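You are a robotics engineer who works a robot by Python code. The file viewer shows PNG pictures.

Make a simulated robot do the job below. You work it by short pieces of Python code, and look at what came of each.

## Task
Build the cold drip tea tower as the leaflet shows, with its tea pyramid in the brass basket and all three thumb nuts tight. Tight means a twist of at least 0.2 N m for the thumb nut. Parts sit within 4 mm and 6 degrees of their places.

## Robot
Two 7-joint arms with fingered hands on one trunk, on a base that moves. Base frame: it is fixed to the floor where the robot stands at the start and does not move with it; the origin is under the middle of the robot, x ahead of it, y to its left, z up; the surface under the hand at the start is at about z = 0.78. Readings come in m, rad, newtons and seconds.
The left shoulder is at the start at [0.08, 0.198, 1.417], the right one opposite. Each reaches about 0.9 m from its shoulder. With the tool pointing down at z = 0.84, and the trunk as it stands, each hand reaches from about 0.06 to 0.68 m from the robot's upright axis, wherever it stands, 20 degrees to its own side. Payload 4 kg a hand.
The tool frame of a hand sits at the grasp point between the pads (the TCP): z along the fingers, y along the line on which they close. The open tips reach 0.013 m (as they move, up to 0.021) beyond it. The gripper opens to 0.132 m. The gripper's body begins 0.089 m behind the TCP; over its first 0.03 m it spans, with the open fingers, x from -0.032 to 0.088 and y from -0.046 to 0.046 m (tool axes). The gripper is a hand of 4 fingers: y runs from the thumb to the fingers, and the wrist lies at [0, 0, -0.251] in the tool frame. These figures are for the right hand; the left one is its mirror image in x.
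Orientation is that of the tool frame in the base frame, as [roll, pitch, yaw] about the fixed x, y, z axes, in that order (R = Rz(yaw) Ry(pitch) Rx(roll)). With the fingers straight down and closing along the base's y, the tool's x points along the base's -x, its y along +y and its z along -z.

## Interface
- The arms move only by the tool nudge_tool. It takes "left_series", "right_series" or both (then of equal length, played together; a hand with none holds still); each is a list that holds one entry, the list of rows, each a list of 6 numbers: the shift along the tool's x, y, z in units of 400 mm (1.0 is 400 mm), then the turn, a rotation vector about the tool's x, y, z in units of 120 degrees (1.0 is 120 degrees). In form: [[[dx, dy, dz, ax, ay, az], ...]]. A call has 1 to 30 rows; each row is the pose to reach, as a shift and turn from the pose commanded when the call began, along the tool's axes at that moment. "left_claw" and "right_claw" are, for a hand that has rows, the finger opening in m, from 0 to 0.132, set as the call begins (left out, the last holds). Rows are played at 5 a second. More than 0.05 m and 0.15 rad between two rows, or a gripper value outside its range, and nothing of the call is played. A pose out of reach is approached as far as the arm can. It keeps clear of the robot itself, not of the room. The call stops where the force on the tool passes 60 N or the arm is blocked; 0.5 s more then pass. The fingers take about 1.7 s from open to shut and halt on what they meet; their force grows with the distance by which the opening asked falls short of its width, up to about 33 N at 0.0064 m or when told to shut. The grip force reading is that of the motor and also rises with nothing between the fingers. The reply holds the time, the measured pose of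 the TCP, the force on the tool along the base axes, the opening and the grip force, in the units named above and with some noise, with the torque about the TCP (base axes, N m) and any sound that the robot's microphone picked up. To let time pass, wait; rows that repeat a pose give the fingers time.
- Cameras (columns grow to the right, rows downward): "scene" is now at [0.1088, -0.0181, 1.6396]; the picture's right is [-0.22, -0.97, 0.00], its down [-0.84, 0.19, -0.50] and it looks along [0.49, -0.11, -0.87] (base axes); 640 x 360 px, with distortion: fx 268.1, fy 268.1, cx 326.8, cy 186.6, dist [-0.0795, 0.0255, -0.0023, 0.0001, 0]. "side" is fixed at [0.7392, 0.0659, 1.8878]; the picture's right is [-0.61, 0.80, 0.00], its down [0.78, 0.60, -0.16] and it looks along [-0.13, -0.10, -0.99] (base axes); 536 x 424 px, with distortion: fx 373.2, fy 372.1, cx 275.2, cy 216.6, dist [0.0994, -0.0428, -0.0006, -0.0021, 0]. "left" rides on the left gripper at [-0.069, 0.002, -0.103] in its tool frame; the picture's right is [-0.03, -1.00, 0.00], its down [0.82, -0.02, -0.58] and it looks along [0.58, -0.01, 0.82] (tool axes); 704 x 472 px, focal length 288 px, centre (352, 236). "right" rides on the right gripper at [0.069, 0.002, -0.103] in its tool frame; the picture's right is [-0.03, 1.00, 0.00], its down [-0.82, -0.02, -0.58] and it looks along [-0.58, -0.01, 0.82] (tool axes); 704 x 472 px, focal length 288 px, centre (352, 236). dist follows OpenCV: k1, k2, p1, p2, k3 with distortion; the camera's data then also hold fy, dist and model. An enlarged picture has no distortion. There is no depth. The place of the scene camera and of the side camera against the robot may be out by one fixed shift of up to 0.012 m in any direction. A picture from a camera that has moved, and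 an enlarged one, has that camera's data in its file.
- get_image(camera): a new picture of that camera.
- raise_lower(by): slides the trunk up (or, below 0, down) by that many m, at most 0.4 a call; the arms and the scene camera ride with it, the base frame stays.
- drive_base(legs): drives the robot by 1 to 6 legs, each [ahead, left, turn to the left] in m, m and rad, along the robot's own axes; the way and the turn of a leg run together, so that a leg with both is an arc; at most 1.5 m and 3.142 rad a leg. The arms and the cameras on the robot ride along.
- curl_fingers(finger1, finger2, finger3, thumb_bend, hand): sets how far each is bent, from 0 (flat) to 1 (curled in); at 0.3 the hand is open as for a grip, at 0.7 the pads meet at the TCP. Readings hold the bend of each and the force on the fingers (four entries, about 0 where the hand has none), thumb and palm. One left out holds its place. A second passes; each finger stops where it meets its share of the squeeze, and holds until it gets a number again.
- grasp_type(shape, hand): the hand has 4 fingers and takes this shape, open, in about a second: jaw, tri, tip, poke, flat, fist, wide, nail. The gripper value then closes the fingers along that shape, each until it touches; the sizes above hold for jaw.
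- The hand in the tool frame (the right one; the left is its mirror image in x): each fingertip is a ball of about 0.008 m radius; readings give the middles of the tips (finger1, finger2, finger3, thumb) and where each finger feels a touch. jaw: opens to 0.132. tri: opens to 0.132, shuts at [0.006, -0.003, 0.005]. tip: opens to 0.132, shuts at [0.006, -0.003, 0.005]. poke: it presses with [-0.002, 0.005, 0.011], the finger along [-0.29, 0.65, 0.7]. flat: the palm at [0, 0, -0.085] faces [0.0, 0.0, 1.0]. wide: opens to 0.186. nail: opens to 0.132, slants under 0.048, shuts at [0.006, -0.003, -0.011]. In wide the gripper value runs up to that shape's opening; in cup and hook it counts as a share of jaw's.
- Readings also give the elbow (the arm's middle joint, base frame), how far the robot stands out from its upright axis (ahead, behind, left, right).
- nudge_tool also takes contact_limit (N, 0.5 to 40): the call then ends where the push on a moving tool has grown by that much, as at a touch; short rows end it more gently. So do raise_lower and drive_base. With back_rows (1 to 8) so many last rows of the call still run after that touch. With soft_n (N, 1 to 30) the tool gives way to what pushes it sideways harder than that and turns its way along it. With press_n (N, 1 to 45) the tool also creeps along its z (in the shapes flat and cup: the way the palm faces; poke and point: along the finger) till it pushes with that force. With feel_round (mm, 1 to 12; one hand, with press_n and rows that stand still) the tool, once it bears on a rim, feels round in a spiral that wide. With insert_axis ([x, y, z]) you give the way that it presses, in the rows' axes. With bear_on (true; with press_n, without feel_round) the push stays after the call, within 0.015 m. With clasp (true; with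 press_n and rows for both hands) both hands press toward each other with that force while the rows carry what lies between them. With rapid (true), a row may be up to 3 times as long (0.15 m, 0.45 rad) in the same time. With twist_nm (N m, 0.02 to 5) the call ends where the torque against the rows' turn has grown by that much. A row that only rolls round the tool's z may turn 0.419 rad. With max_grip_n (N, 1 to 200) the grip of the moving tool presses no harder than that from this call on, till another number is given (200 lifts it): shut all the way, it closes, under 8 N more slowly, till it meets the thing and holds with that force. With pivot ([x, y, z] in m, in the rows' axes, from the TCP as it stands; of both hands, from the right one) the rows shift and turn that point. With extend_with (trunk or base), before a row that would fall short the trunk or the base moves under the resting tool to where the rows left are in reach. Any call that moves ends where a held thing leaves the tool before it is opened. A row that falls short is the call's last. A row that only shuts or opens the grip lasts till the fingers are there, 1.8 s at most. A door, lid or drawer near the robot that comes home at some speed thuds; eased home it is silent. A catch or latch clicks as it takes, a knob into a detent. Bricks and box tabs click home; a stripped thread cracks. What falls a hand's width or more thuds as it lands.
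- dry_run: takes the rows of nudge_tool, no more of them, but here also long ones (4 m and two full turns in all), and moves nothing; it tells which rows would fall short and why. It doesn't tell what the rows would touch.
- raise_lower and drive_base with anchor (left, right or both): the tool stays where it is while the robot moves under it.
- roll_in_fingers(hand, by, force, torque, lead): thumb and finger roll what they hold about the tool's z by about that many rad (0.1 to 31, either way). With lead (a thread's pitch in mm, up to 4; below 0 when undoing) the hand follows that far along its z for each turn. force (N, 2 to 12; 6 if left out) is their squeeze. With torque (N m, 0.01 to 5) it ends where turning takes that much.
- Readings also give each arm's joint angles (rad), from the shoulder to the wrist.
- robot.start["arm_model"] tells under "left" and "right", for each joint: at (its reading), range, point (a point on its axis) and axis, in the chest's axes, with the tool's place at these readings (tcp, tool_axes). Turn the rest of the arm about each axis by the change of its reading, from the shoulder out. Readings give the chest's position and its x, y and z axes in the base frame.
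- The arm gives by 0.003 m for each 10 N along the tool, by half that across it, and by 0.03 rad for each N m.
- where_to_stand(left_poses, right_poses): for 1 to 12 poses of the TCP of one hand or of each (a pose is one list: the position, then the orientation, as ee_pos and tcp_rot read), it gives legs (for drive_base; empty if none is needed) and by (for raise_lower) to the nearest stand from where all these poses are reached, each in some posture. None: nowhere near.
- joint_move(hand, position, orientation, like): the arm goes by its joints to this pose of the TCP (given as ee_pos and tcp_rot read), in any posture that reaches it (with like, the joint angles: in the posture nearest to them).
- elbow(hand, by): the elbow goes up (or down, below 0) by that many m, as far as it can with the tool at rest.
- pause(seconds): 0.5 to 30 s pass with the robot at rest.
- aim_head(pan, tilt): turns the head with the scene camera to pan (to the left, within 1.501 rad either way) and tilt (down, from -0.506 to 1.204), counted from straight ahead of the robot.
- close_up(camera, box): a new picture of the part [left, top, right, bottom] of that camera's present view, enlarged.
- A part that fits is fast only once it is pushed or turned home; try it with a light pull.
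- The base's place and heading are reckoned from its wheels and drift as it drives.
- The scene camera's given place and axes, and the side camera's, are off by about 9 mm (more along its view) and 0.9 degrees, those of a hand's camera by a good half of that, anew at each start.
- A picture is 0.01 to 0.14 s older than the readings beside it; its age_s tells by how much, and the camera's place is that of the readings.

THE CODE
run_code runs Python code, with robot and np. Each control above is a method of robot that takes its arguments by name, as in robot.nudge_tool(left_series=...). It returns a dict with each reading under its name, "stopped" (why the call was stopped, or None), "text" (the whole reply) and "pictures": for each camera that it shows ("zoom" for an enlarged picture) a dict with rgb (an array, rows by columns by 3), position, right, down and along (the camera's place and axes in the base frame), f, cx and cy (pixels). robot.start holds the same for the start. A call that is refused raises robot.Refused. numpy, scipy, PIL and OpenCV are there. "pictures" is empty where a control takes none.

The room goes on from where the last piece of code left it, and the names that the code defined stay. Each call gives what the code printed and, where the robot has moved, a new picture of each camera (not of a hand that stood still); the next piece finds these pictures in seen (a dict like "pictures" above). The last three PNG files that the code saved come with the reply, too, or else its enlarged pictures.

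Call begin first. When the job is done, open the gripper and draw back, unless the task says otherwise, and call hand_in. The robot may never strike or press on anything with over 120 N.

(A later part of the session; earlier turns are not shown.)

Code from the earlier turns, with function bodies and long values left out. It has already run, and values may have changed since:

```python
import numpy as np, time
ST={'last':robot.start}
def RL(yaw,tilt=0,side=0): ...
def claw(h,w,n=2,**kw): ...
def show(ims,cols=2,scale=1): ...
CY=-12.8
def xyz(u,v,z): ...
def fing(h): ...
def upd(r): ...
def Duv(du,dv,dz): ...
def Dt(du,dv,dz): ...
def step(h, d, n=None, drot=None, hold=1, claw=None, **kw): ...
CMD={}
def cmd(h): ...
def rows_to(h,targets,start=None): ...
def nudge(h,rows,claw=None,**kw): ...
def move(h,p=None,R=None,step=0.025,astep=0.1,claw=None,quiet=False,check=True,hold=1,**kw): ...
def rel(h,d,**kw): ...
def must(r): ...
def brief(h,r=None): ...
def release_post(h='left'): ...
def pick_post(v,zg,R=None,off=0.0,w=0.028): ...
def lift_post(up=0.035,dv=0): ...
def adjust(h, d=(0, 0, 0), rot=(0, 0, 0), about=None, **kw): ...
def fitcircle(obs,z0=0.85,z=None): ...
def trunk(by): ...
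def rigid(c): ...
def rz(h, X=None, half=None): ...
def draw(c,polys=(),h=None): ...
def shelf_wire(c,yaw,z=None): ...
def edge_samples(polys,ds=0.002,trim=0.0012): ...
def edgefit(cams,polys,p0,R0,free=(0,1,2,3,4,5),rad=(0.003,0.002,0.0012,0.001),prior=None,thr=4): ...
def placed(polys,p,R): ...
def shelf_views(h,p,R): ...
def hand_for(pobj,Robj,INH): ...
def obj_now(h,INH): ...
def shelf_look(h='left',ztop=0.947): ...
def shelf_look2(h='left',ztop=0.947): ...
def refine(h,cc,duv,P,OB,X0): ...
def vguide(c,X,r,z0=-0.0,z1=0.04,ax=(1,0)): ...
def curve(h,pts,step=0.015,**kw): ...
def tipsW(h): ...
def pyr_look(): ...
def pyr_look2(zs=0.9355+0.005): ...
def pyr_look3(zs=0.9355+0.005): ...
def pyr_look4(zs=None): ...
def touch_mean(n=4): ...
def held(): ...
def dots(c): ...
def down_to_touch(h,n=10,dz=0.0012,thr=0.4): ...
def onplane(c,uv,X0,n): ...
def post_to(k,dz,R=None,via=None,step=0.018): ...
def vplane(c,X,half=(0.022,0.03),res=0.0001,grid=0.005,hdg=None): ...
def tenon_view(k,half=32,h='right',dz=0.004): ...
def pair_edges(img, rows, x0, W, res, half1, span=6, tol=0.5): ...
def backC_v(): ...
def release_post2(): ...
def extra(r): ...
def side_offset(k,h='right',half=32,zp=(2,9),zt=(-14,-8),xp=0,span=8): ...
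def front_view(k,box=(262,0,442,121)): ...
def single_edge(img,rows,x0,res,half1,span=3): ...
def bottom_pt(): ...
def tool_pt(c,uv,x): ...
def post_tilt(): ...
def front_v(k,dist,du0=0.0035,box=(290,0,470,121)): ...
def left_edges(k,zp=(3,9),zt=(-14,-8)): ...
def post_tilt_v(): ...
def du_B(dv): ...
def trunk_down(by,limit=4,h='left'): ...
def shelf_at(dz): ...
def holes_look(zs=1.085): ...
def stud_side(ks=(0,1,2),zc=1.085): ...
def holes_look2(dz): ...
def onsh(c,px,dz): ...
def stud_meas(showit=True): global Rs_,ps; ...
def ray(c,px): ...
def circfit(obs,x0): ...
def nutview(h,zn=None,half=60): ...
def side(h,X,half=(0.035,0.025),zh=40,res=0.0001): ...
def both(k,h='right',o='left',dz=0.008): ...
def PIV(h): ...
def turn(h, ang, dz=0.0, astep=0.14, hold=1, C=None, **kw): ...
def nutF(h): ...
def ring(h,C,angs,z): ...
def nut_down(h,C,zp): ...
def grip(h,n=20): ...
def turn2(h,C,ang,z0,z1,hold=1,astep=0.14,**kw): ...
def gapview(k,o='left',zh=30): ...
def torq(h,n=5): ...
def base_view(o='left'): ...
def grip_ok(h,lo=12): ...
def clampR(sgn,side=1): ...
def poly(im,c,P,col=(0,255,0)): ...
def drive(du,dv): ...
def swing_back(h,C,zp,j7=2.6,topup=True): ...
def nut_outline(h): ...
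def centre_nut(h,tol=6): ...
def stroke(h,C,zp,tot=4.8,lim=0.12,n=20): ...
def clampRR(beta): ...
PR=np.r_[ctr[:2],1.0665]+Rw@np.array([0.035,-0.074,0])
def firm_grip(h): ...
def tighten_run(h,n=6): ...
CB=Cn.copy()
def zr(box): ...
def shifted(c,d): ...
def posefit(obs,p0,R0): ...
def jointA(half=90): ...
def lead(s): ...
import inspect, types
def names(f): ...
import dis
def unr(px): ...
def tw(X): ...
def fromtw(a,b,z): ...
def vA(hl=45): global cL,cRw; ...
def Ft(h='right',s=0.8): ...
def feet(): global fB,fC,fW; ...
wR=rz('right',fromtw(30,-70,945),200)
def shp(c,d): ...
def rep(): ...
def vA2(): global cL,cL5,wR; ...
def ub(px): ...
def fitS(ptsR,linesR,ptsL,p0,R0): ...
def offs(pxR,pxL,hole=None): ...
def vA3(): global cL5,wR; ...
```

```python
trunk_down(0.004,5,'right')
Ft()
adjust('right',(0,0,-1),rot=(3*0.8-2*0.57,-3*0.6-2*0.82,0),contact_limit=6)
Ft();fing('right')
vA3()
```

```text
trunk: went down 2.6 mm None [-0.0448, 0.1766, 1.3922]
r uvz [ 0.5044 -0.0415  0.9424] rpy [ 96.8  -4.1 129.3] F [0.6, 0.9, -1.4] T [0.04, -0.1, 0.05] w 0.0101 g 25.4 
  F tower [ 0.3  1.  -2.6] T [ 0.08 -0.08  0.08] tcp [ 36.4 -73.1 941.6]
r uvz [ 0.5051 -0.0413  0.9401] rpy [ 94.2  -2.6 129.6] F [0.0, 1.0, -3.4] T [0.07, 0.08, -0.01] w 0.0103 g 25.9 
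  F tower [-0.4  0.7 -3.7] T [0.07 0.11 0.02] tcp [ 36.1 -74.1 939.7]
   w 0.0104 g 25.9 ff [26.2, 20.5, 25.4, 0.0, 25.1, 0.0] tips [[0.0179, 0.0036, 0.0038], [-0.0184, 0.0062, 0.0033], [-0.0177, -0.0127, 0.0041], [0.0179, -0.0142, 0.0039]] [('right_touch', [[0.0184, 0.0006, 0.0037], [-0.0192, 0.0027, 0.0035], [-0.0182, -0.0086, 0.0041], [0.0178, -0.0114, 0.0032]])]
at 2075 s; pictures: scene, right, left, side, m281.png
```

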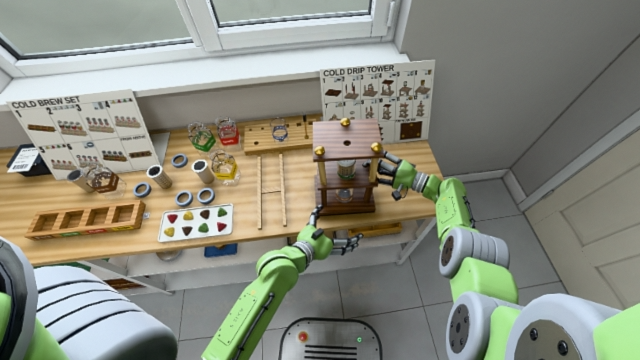

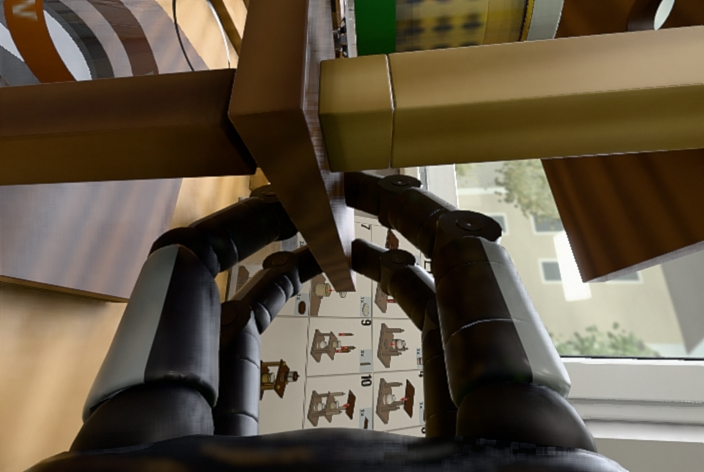

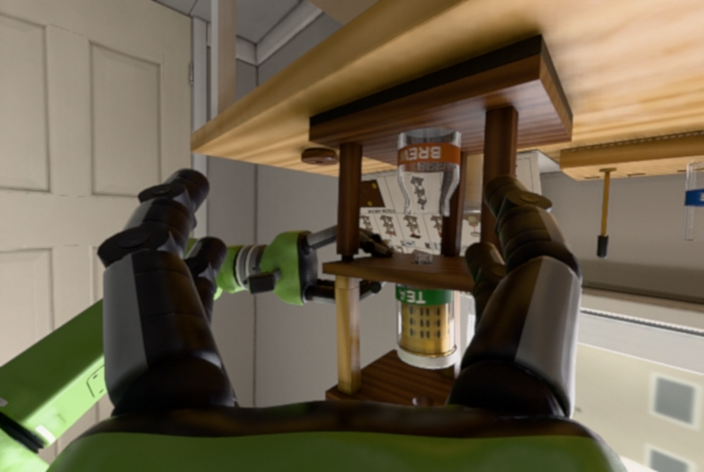

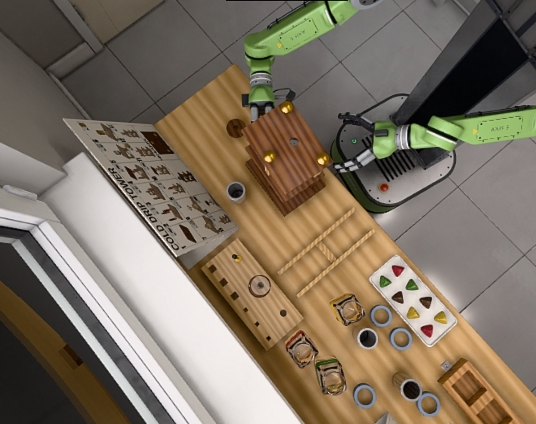

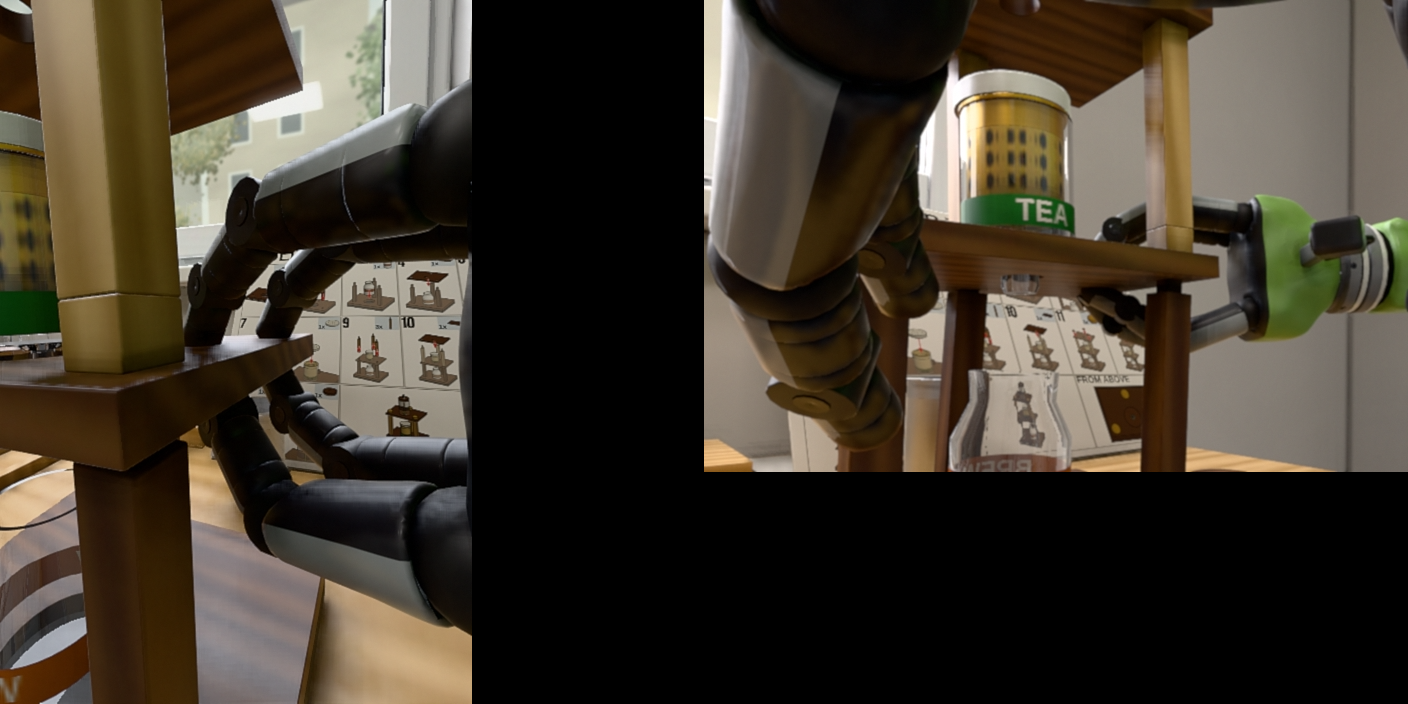

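```python
trunk_down(0.003,5,'right')
Ft()
adjust('right',(0,0,-1),rot=(3*0.8-1.5*0.57,-3*0.6-1.5*0.82,0),contact_limit=6)
F=Ft()
for i in range(3):
    if F[2]>0.8: break
    trunk_down(0.002,5,'right'); F=Ft()
fing('right')
vA3()
```

```text
trunk: went down 3.7 mm None [-0.0445, 0.175, 1.3889]
r uvz [ 0.5054 -0.0422  0.936 ] rpy [ 93.9  -2.6 129.7] F [-0.3, 1.4, -3.3] T [0.14, 0.09, 0.05] w 0.0104 g 25.8 
  F tower [-0.5  0.7 -3. ] T [0.12 0.12 0.06] tcp [ 36.2 -74.7 935.9]
r uvz [ 0.5049 -0.0421  0.9371] rpy [ 90.8  -1.  130.1] F [-0.1, 0.5, -2.6] T [0.11, 0.07, 0.07] w 0.0102 g 26.1 
  F tower [-0.4  0.5 -3.5] T [0.12 0.14 0.07] tcp [ 36.  -74.7 937.5]
trunk: went down 2.6 mm None [-0.045, 0.1758, 1.3877]
r uvz [ 0.5039 -0.042   0.9349] rpy [ 90.8  -1.1 129.9] F [0.7, 1.3, -1.8] T [0.21, 0.15, 0.06] w 0.0098 g 26.5 
  F tower [-0.5  0.5 -1.6] T [0.18 0.21 0.06] tcp [ 34.8 -74.8 934.8]
trunk: went down 0.3 mm None [-0.0453, 0.1768, 1.3851]
r uvz [ 0.5048 -0.0417  0.9345] rpy [ 90.8  -1.2 129.9] F [0.0, 0.7, -0.5] T [0.23, 0.24, 0.03] w 0.0097 g 25.5 
  F tower [0.2 0.7 0.9] T [ 0.16  0.22 -0.01] tcp [ 35.6 -74.4 934.3]
   w 0.0096 g 26.3 ff [27.5, 21.3, 24.6, 0.0, 23.1, 0.1] tips [[0.0181, 0.0049, 0.0038], [-0.0179, 0.0056, 0.0043], [-0.0177, -0.0127, 0.0041], [0.0178, -0.0138, 0.004]] [('right_touch', [[0.0178, 0.0019, 0.0052], [-0.0184, 0.0027, 0.0035], [-0.0176, -0.0092, 0.0036], [0.0179, -0.0103, 0.0041]])]
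at 2082 s; pictures: scene, right, left, side, m282.png
```

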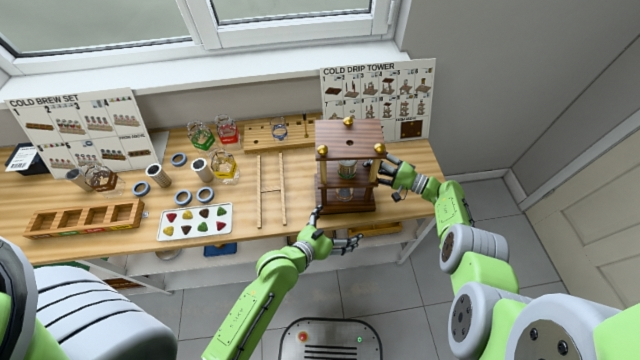

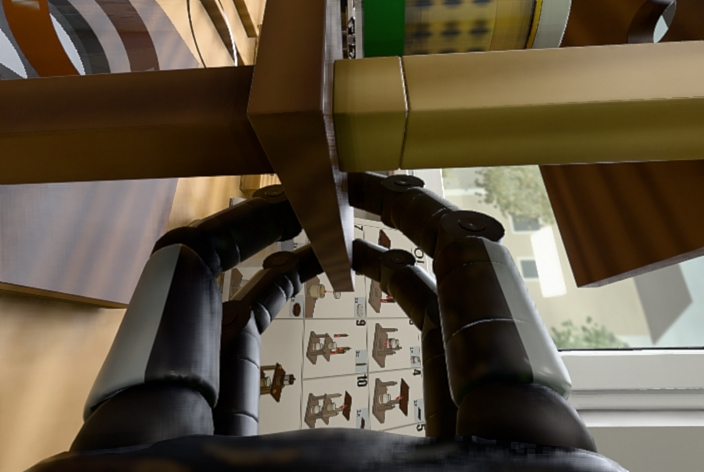

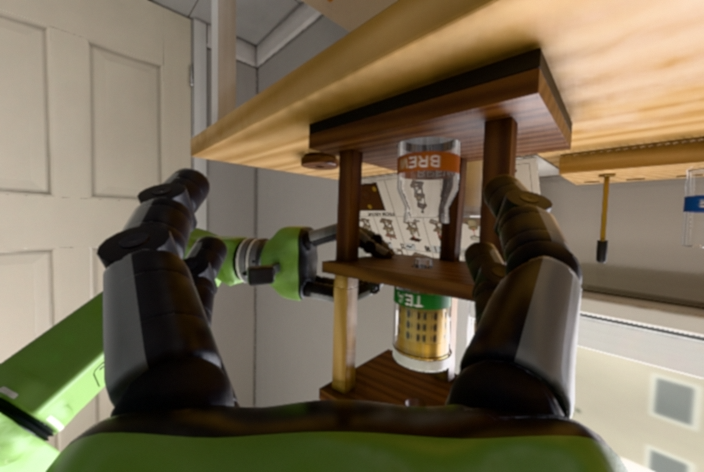

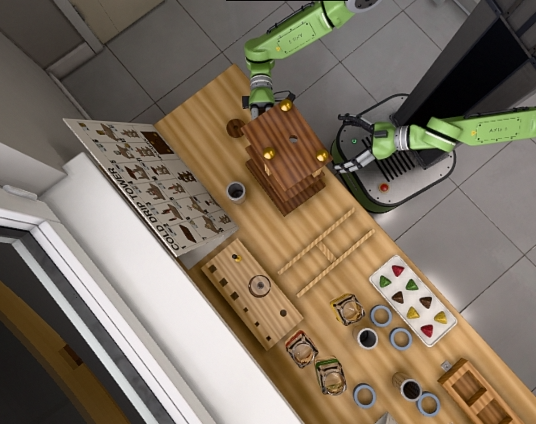

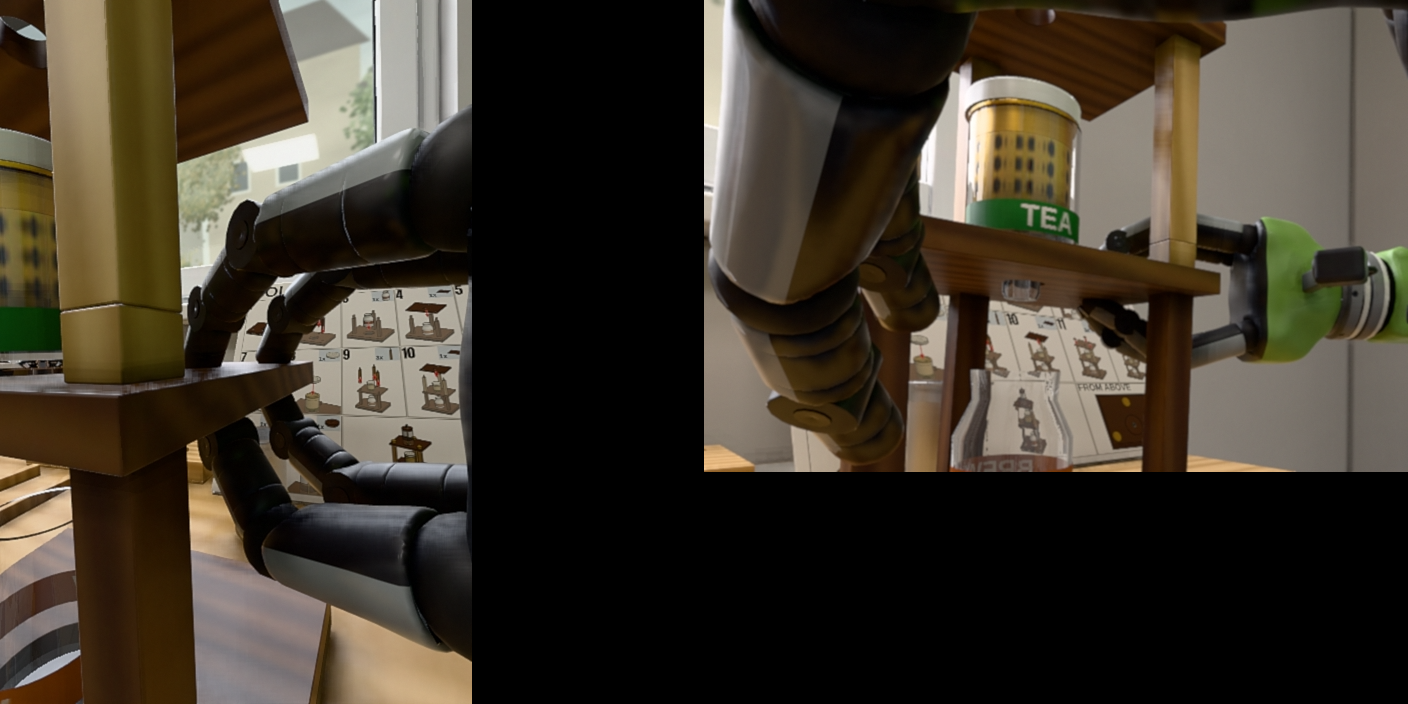

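```python
adjust('right',(0,0,-1),contact_limit=6)
claw('right',0.0,n=4,max_grip_n=6)
Ft()
claw('right',0.04,n=5)
Ft();fing('right')
vA3()
fB=rz('left',fromtw(-30,74,808),32); fC=rz('left',fromtw(66,2,808),32)
show([fB['rgb'],fC['rgb']],cols=2)
```

```text
r uvz [ 0.5057 -0.0416  0.932 ] rpy [ 90.7  -1.  129.9] F [0.5, 1.9, 4.4] T [0.2, 0.12, 0.03] w 0.0095 g 26.6 
  F tower [0.1 1.1 2.5] T [0.1  0.05 0.05] tcp [ 36.5 -74.4 931.5]
  F tower [-0.  -0.4 -0.2] T [-0.02 -0.01 -0.01] tcp [ 36.6 -74.5 932. ]
   w 0.0407 g 0.1 ff [0.0, 0.1, 0.0, 0.0, 0.0, 0.1] tips [[0.0186, 0.0284, 0.005], [-0.0179, 0.0285, 0.005], [-0.0182, -0.0278, 0.0067], [0.0185, -0.0281, 0.0051]] []
at 2088 s; pictures: scene, right, side, m283.png, m284.png
```

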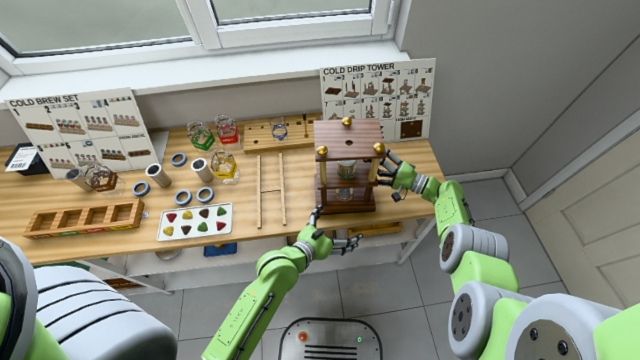

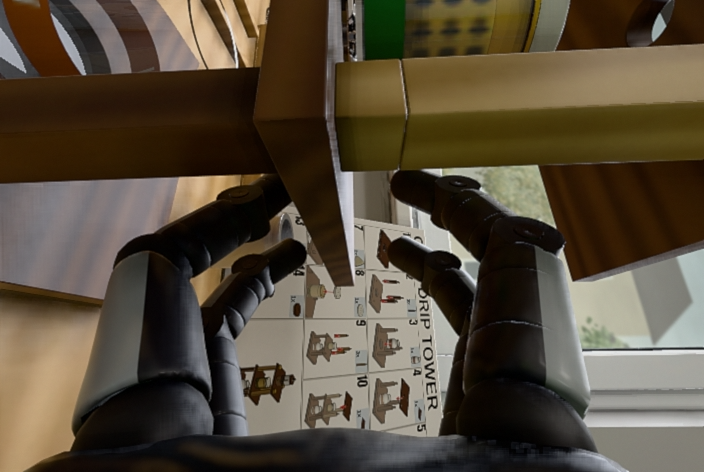

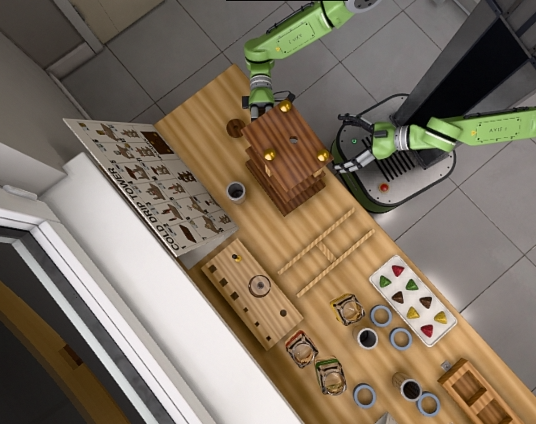

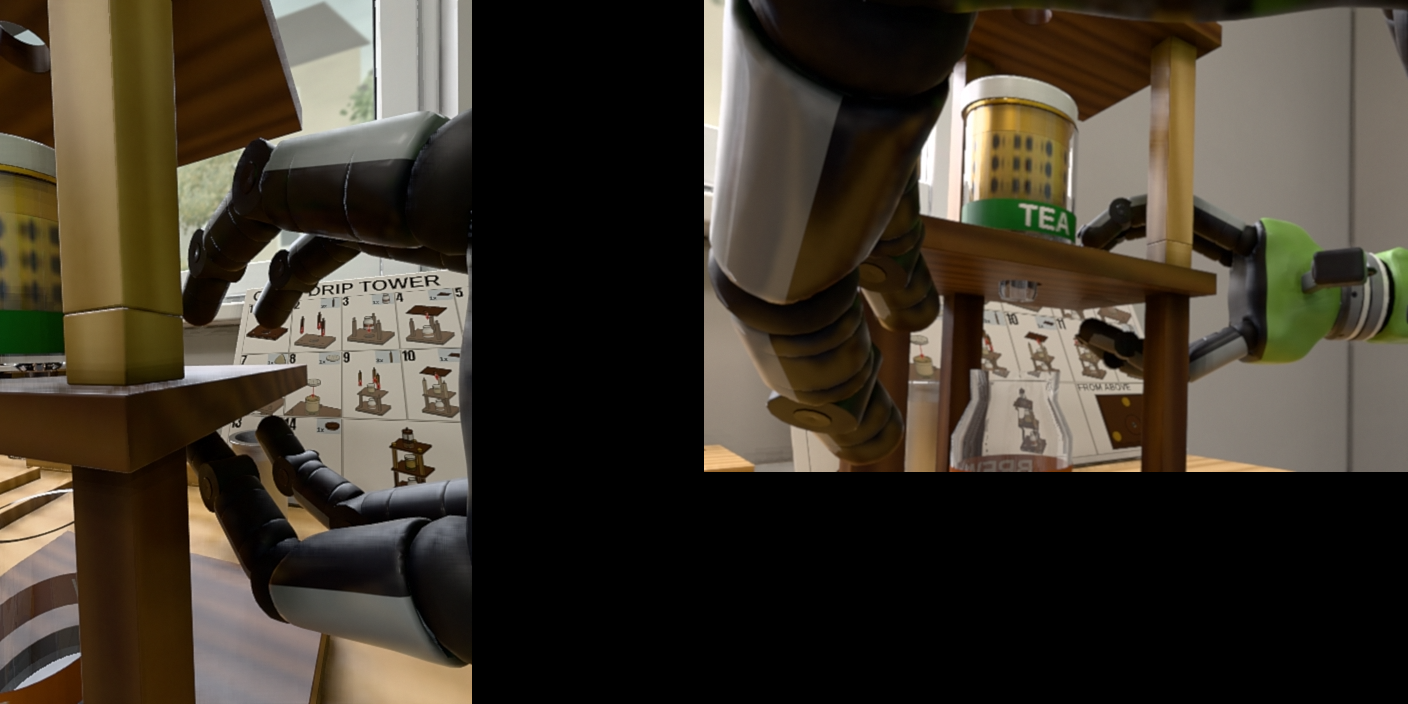

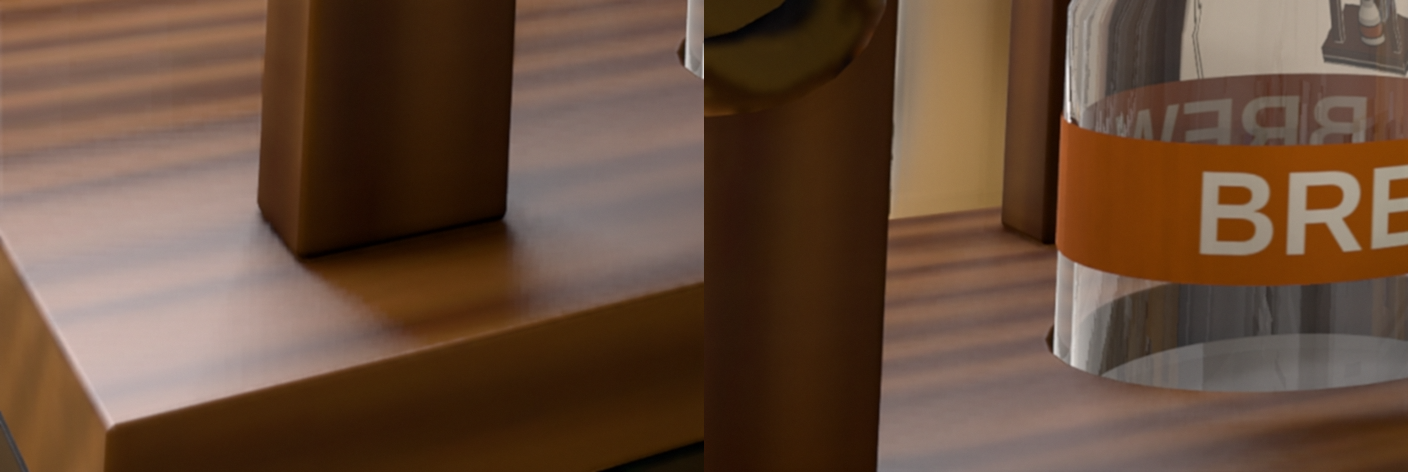

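```python
claw('right',0.05)
p,R=cmd('right')
move('right',p-0.085*R[:,2],clampRR(32),step=0.008,contact_limit=3)
curve('left',[(xyz(0.33,0.17,0.93),RL(CY-42,58))])
v1=rz('left',fromtw(0,0,940),200)
v2=rz('left',fromtw(-28,72,935),40)
v3=rz('left',fromtw(68,0,935),40)
v4=rz('left',fromtw(0,0,950),40)
show([v1['rgb'],v2['rgb'],v3['rgb'],v4['rgb']],cols=2)
```

```text
r uvz [ 0.4517 -0.1095  0.932 ] rpy [ 90.2   0.4 132.1] F [-0.8, -0.2, 0.2] T [0.0, 0.02, 0.0] w 0.0503 g 0.1 
l uvz [0.3315 0.1692 0.93  ] rpy [-179.9  -57.9  -55.1] F [0.3, 0.1, 0.4] T [-0.01, 0.03, -0.01] w 0.1267 g 0.0
at 2095 s; pictures: scene, right, left, side, m285.png
```

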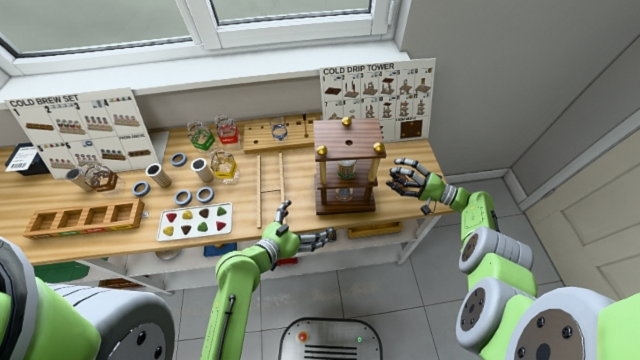

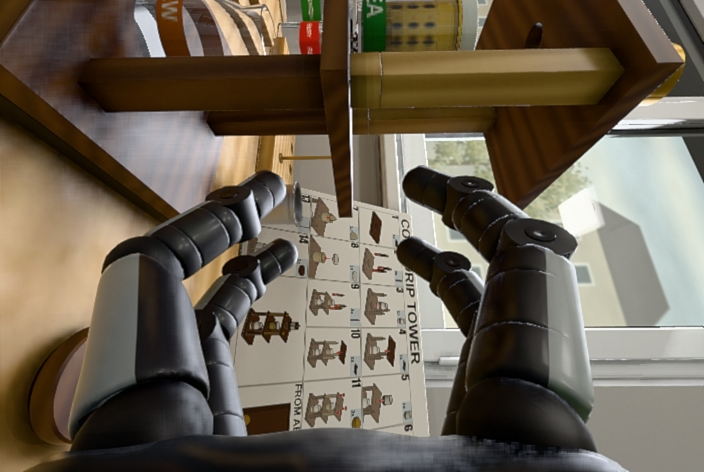

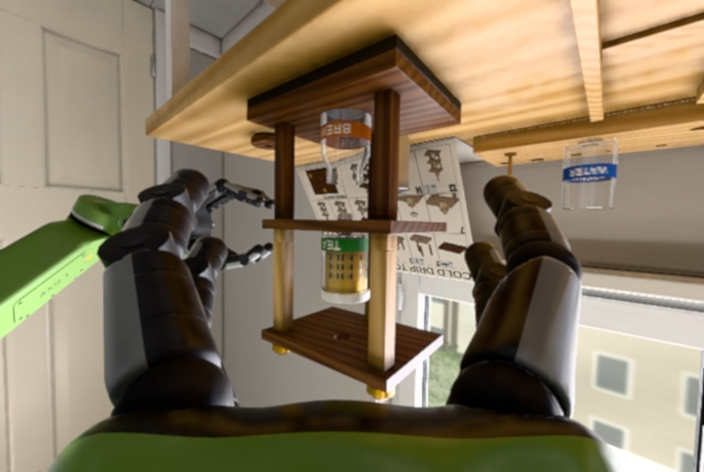

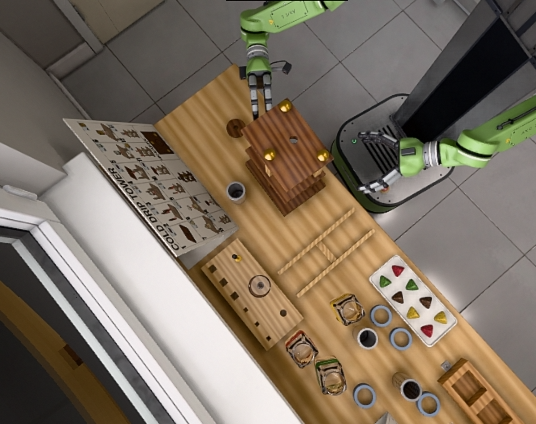

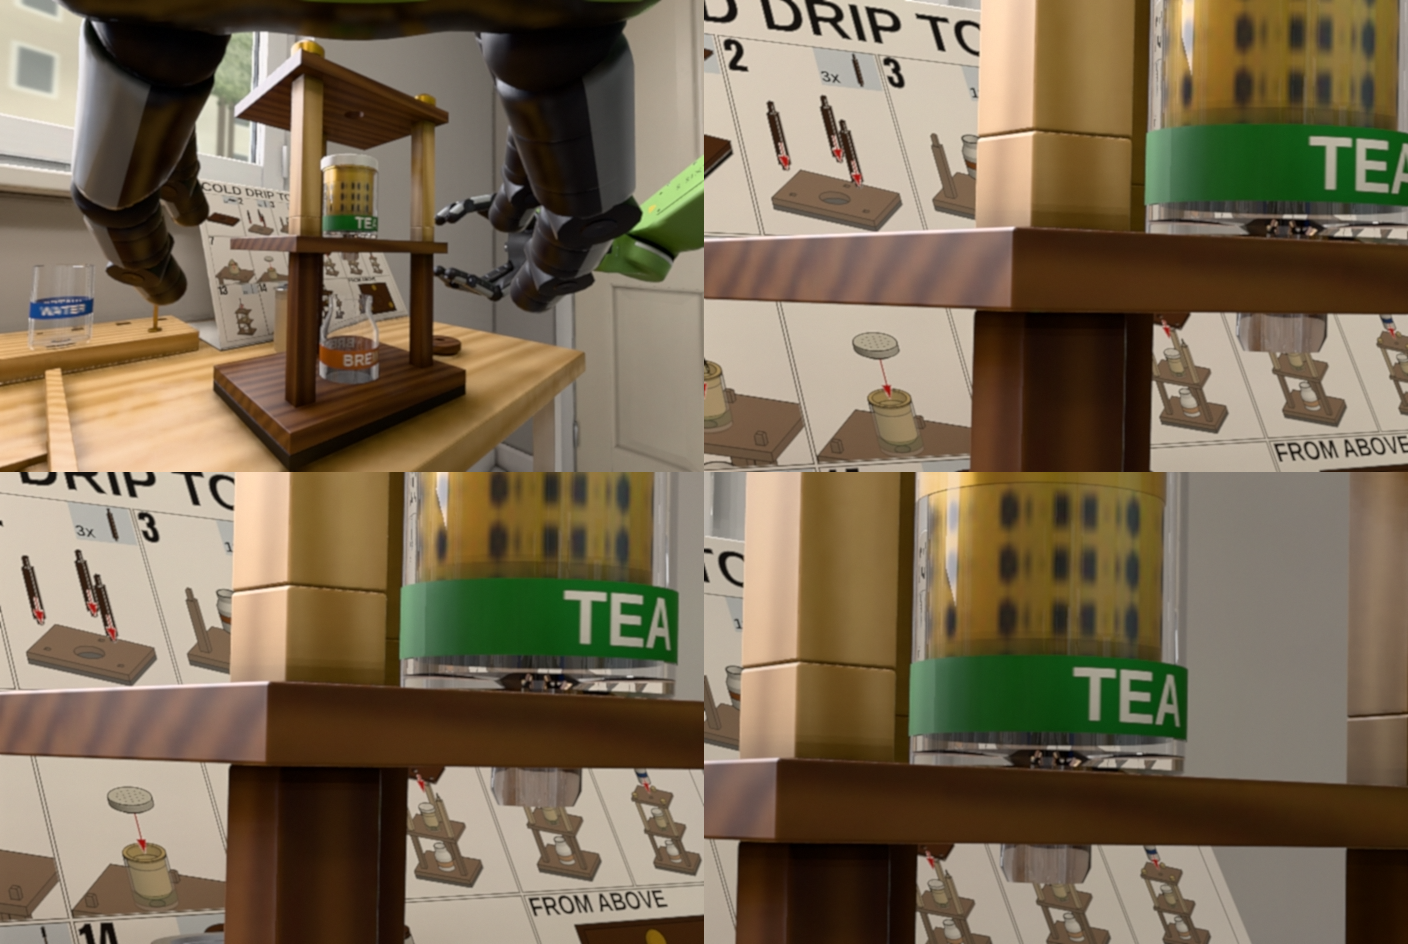

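```python
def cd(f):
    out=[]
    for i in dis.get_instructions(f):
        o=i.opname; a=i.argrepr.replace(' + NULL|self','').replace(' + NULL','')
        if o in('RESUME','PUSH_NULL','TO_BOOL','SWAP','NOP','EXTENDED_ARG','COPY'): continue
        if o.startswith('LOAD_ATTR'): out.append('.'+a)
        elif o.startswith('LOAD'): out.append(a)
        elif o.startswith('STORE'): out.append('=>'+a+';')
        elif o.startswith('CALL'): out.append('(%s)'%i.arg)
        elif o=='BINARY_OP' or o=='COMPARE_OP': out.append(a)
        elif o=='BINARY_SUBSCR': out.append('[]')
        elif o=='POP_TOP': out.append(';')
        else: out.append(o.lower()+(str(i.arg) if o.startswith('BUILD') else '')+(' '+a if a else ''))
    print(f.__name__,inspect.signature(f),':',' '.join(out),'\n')
for f in (PIV,turn2,tighten_run,torq,centre_nut,nut_outline,down_to_touch,swing_back,ring,nut_down,grip_ok,firm_grip,claw,move,cmd,nudge): cd(f)
print(PR,tw(PR),CB,tw(CB))
```

```text
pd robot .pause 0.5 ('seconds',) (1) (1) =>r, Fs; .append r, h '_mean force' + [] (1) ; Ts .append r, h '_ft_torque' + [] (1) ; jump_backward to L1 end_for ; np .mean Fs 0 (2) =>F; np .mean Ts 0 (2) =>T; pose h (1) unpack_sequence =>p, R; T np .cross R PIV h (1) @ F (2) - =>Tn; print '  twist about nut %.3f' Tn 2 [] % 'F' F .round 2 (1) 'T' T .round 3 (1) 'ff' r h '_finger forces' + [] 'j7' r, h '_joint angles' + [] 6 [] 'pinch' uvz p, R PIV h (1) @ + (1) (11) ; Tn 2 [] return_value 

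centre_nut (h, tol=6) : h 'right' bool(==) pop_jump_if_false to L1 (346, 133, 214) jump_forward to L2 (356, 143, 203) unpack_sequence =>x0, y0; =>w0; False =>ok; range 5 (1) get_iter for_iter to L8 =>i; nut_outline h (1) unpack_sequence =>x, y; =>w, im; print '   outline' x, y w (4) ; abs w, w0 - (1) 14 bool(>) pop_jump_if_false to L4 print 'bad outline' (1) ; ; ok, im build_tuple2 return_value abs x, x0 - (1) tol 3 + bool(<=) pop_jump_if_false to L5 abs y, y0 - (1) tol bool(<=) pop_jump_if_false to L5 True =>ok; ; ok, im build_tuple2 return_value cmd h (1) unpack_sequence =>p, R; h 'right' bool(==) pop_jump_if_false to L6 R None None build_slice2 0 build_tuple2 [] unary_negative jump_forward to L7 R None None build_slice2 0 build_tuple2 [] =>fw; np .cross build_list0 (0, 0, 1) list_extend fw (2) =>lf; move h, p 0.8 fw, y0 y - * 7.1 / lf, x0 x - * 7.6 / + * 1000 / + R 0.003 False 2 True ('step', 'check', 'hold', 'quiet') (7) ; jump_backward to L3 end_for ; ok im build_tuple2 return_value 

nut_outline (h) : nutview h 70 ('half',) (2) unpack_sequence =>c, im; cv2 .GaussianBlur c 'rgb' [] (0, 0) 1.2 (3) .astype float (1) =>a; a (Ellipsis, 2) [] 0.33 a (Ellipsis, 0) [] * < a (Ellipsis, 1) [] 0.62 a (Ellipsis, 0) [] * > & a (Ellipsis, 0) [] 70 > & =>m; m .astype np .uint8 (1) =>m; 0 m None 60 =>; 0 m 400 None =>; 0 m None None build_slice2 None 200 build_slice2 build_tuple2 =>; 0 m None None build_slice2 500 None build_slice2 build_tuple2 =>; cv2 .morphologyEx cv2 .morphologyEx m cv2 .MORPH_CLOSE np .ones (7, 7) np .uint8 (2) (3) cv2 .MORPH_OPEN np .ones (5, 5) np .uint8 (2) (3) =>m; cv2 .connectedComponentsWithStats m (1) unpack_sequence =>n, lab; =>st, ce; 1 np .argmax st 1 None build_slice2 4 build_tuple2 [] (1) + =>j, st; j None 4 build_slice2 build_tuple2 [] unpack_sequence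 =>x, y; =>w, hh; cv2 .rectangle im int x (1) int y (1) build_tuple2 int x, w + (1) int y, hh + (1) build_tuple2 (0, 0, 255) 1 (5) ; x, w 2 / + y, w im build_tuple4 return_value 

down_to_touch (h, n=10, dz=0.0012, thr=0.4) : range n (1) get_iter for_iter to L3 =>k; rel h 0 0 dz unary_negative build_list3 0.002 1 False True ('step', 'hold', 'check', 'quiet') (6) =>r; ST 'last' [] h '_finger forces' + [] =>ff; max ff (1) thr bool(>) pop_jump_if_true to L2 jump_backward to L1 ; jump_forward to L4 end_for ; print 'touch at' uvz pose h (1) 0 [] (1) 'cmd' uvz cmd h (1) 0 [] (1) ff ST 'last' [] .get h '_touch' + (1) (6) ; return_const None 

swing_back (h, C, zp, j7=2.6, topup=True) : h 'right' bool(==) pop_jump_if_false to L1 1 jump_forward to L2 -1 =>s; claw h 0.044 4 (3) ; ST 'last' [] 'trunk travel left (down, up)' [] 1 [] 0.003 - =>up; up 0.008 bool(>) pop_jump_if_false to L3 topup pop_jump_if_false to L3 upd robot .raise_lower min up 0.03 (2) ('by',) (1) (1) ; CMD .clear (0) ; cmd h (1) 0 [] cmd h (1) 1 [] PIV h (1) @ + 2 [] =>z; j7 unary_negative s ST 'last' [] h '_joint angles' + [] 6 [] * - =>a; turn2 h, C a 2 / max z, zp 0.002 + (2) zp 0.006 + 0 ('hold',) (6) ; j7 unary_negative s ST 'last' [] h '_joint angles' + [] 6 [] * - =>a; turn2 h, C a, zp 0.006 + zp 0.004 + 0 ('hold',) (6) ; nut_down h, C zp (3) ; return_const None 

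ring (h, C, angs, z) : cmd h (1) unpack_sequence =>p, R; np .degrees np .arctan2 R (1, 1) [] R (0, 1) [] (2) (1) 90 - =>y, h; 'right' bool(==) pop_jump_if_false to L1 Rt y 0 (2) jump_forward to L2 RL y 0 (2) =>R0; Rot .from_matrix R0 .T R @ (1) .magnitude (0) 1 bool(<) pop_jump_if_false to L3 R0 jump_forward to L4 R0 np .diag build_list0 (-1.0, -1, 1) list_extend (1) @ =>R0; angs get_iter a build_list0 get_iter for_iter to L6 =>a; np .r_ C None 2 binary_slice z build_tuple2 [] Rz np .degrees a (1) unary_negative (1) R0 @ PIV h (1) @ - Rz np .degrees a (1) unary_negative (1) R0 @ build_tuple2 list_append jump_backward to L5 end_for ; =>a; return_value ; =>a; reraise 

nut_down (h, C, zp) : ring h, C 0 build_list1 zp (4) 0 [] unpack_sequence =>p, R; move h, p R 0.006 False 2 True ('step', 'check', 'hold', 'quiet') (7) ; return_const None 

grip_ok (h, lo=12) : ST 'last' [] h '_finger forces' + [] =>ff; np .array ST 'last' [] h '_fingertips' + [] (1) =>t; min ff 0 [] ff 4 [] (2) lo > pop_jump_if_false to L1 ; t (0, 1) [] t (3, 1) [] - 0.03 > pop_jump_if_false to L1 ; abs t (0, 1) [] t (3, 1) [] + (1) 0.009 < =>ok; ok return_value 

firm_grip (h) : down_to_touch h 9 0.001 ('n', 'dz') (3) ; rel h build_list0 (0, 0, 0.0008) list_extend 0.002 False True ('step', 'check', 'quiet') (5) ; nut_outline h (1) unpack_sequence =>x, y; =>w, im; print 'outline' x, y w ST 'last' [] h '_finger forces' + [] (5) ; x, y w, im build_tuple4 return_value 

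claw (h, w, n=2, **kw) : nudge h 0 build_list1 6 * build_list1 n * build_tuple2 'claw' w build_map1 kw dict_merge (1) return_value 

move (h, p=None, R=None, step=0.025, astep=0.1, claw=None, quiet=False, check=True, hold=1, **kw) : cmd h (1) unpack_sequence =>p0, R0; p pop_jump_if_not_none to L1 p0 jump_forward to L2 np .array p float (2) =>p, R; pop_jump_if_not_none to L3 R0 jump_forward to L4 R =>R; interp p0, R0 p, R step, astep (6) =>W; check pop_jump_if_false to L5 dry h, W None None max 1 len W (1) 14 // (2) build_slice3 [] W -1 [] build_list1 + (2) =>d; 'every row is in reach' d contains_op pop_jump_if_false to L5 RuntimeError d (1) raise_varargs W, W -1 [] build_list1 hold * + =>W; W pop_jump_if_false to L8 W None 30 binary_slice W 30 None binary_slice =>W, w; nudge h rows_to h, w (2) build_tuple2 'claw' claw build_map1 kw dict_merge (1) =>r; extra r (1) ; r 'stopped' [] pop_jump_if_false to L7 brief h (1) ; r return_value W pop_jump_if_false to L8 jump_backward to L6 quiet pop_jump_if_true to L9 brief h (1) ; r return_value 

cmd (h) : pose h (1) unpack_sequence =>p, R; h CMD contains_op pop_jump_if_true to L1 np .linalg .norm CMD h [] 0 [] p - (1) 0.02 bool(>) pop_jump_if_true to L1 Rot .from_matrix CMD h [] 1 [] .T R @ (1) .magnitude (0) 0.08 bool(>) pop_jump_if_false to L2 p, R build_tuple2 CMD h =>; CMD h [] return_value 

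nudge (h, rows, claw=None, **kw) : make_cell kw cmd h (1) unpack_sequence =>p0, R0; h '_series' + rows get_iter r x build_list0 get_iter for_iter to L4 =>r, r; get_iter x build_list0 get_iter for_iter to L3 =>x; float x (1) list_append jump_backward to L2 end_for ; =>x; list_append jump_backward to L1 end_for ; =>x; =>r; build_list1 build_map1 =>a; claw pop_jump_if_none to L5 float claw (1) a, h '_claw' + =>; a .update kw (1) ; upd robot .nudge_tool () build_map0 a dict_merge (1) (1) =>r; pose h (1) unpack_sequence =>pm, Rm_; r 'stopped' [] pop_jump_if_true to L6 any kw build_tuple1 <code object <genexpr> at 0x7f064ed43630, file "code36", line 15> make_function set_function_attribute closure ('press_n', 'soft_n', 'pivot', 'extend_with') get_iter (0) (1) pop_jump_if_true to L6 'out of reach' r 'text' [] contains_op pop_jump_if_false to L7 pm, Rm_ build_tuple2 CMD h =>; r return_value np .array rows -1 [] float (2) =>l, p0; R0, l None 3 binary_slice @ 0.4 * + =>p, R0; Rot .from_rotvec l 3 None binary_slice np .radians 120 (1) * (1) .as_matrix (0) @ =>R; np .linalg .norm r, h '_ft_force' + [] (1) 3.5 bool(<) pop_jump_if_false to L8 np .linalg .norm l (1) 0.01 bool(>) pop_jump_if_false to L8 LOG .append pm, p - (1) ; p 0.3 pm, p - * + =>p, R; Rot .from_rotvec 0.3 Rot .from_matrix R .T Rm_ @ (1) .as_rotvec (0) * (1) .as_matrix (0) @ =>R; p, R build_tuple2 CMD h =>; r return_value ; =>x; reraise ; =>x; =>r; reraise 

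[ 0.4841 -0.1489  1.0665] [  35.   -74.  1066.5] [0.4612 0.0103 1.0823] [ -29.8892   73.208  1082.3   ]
at 2095 s; pictures: none, as the robot has not moved
```

```python
for f in (PIV,turn2,tighten_run,nutview): cd(f)
r=ST['last']; print(r['left_joint angles'],r['right_joint angles'],r['trunk travel left (down, up)'])
```

```text
PIV (h) : np .array h 'right' bool(==) pop_jump_if_false to L1 0.0182 jump_forward to L2 -0.0182 0.0008 0.005 build_list3 (1) return_value 

turn2 (h, C, ang, z0, z1, hold=1, astep=0.14, **kw) : int np .ceil abs ang (1) astep / (1) (1) =>n; range 1 n 1 + (2) get_iter i build_list0 get_iter for_iter to L2 =>i; ring h, C ang, i * n / build_list1 z0, z1 z0 - i * n / + (4) 0 [] list_append jump_backward to L1 end_for ; =>W; =>i; W, W -1 [] build_list1 hold * += =>W; nudge h rows_to h, W (2) build_tuple2 build_map0 kw dict_merge (1) =>r; extra r (1) ; r return_value ; =>i; reraise 

tighten_run (h, n=6) : claw h 0.0 8 28 ('max_grip_n',) (4) ; upd robot .pause 0.8 ('seconds',) (1) (1) ; brief h (1) ; fing h (1) ; grip_ok h 16 (2) pop_jump_if_true to L1 print 'BAD GRIP' (1) ; return_const None cmd h (1) unpack_sequence =>p, R; p, R PIV h (1) @ + =>Cn; torq h 3 (2) =>t0; range n (1) get_iter for_iter to L4 =>i; turn2 h, Cn 0.6 Cn 2 [] Cn 2 [] 0.06 0.12 ('astep', 'twist_nm') (7) =>r; print r 'stopped' [] (1) ; torq h 2 (2) =>t; r 'stopped' [] pop_jump_if_true to L3 t 0.1 bool(>) pop_jump_if_true to L3 grip_ok h 16 (2) pop_jump_if_false to L3 jump_backward to L2 ; Cn return_value end_for ; Cn return_value 

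nutview (h, zn=None, half=60) : cmd h (1) unpack_sequence =>p, R; p, R np .array h 'right' bool(==) pop_jump_if_false to L1 0.018 jump_forward to L2 -0.018 0 0.005 build_list3 (1) @ + =>P; rz h, P half (3) =>c; zn pop_jump_if_not_none to L3 P, R np .array build_list0 (0, 0, -0.002) list_extend (1) @ + jump_forward to L4 np .r_ P None 2 binary_slice zn build_tuple2 [] =>X; c draw c circle X 0.0136 32 (3) build_list1 ST 'last' [] h '_fingertips' + [] get_iter t build_list0 get_iter for_iter to L6 =>t; circle p, R np .array t (1) @ + 0.001 8 (3) list_append jump_backward to L5 end_for ; =>t; + (2) build_tuple2 return_value ; =>t; reraise 

[-0.012, -0.747, 0.272, 2.056, 0.925, -0.895, -2.185] [0.48, 0.365, 0.368, 0.278, 2.183, -1.957, -1.501] [-0.794, 0.046]
at 2095 s; pictures: none, as the robot has not moved
```

```python
claw('left',0.044)
Rb=clampRR(30)
move('right',PR-0.085*Rb[:,2],Rb,step=0.015,contact_limit=4)
curve('left',[(xyz(0.33,0.21,1.0),RL(CY-15,40)),(xyz(0.345,0.23,1.07),RL(CY+40,15)),(xyz(0.40,0.23,1.10),RL(67,0))])
r=ST['last']; print(r['left_joint angles'],r['right_joint angles'],r['trunk travel left (down, up)'],r['chest position'])
```

```text
r uvz [ 0.4583 -0.1103  1.0633] rpy [ 90.5   0.4 134. ] F [-0.1, -0.3, -0.1] T [0.01, 0.0, -0.02] w 0.0504 g 0.1 
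Traceback (most recent call last):
  File "code318", line 4, in <module>
    curve('left',[(xyz(0.33,0.21,1.0),RL(CY-15,40)),(xyz(0.345,0.23,1.07),RL(CY+40,15)),(xyz(0.40,0.23,1.10),RL(67,0))])
    ~~~~~^^^^^^^^^^^^^^^^^^^^^^^^^^^^^^^^^^^^^^^^^^^^^^^^^^^^^^^^^^^^^^^^^^^^^^^^^^^^^^^^^^^^^^^^^^^^^^^^^^^^^^^^^^^^^^^
  File "code87", line 6, in curve
    if 'every row is in reach' not in d: raise RuntimeError(d)
                                         ^^^^^^^^^^^^^^^^^^^^^
RuntimeError: left hand would fall short: row 13, 14, 15, 16, 17 (row 13: joint 3, 6 at its end (1 is at the shoulder); short by 0.004 m and 0.035 rad; no clear posture reaches the last pose from here; it does with the base -0.071 m ahead and 0.071 to the left; it does with the tool turned by [0.105, -0.244, 0.0] rad about the base axes; with extend_with the robot looks for a place from which the rows are in reach)
at 2103 s; pictures: scene, right, left, side
```

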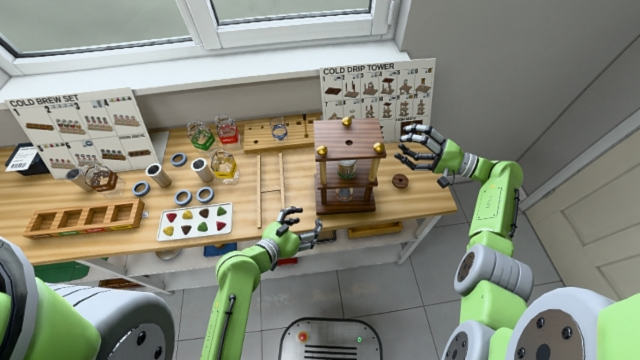

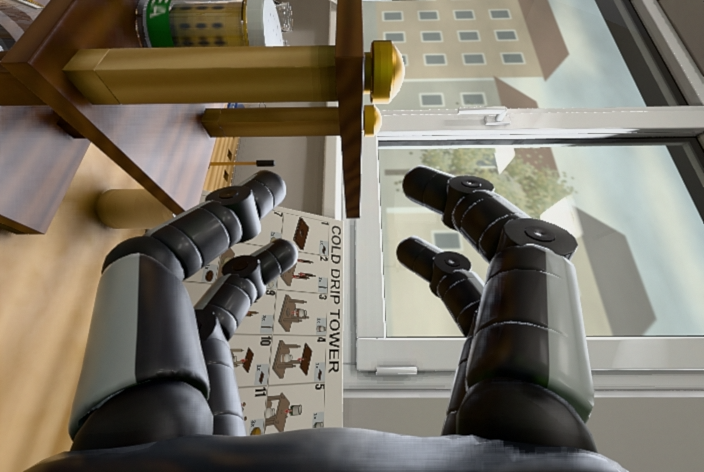

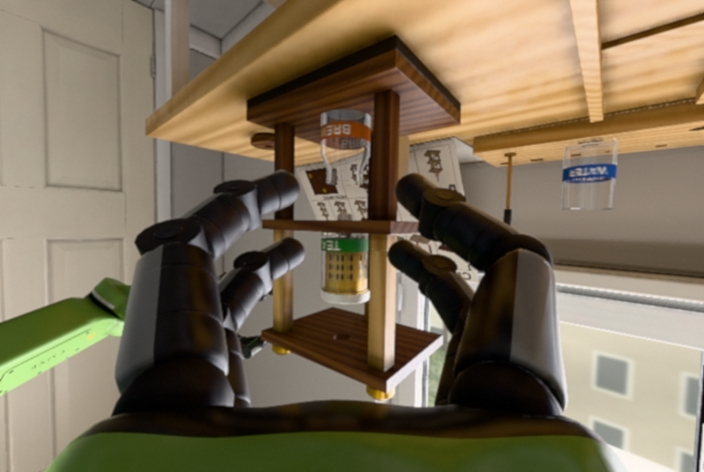

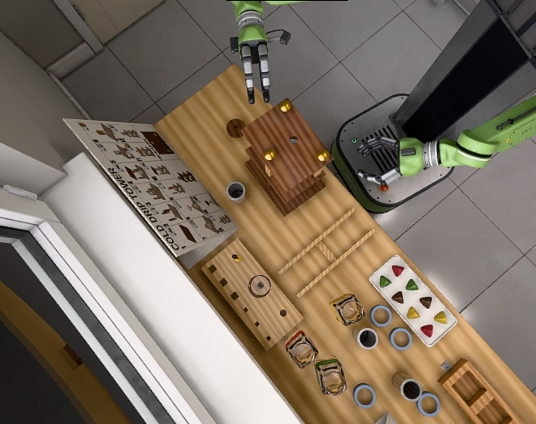

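```python
up=ST['last']['trunk travel left (down, up)'][1]-0.003
upd(robot.raise_lower(by=up)); CMD.clear()
move('right',PR-0.085*Rb[:,2],Rb,step=0.015,contact_limit=4)
curve('left',[(xyz(0.36,0.24,1.0),RL(CY-15,40)),(xyz(0.44,0.27,1.05),RL(CY+40,15)),(xyz(0.50,0.26,1.09),RL(67,0))])
r=ST['last']; print(r['left_joint angles'],r['right_joint angles'],r['trunk travel left (down, up)'],r['chest position'])
```

```text
r uvz [ 0.4571 -0.1133  1.0682] rpy [ 90.    0.2 134.6] F [-0.1, 0.2, -1.0] T [0.02, -0.01, -0.02] w 0.0504 g 0.1 
l uvz [0.4998 0.2603 1.0911] rpy [-179.9    0.1   67. ] F [0.5, -0.2, 0.8] T [-0.03, 0.0, 0.01] w 0.0427 g 0.0 
[0.009, 0.049, 1.323, 0.588, 1.042, -2.569, 1.025] [0.48, 0.084, 0.782, 0.466, 2.227, -2.025, -1.14] [-0.837, 0.003] [-0.0449, 0.1764, 1.4254]
at 2114 s; pictures: scene, right, left, side
```

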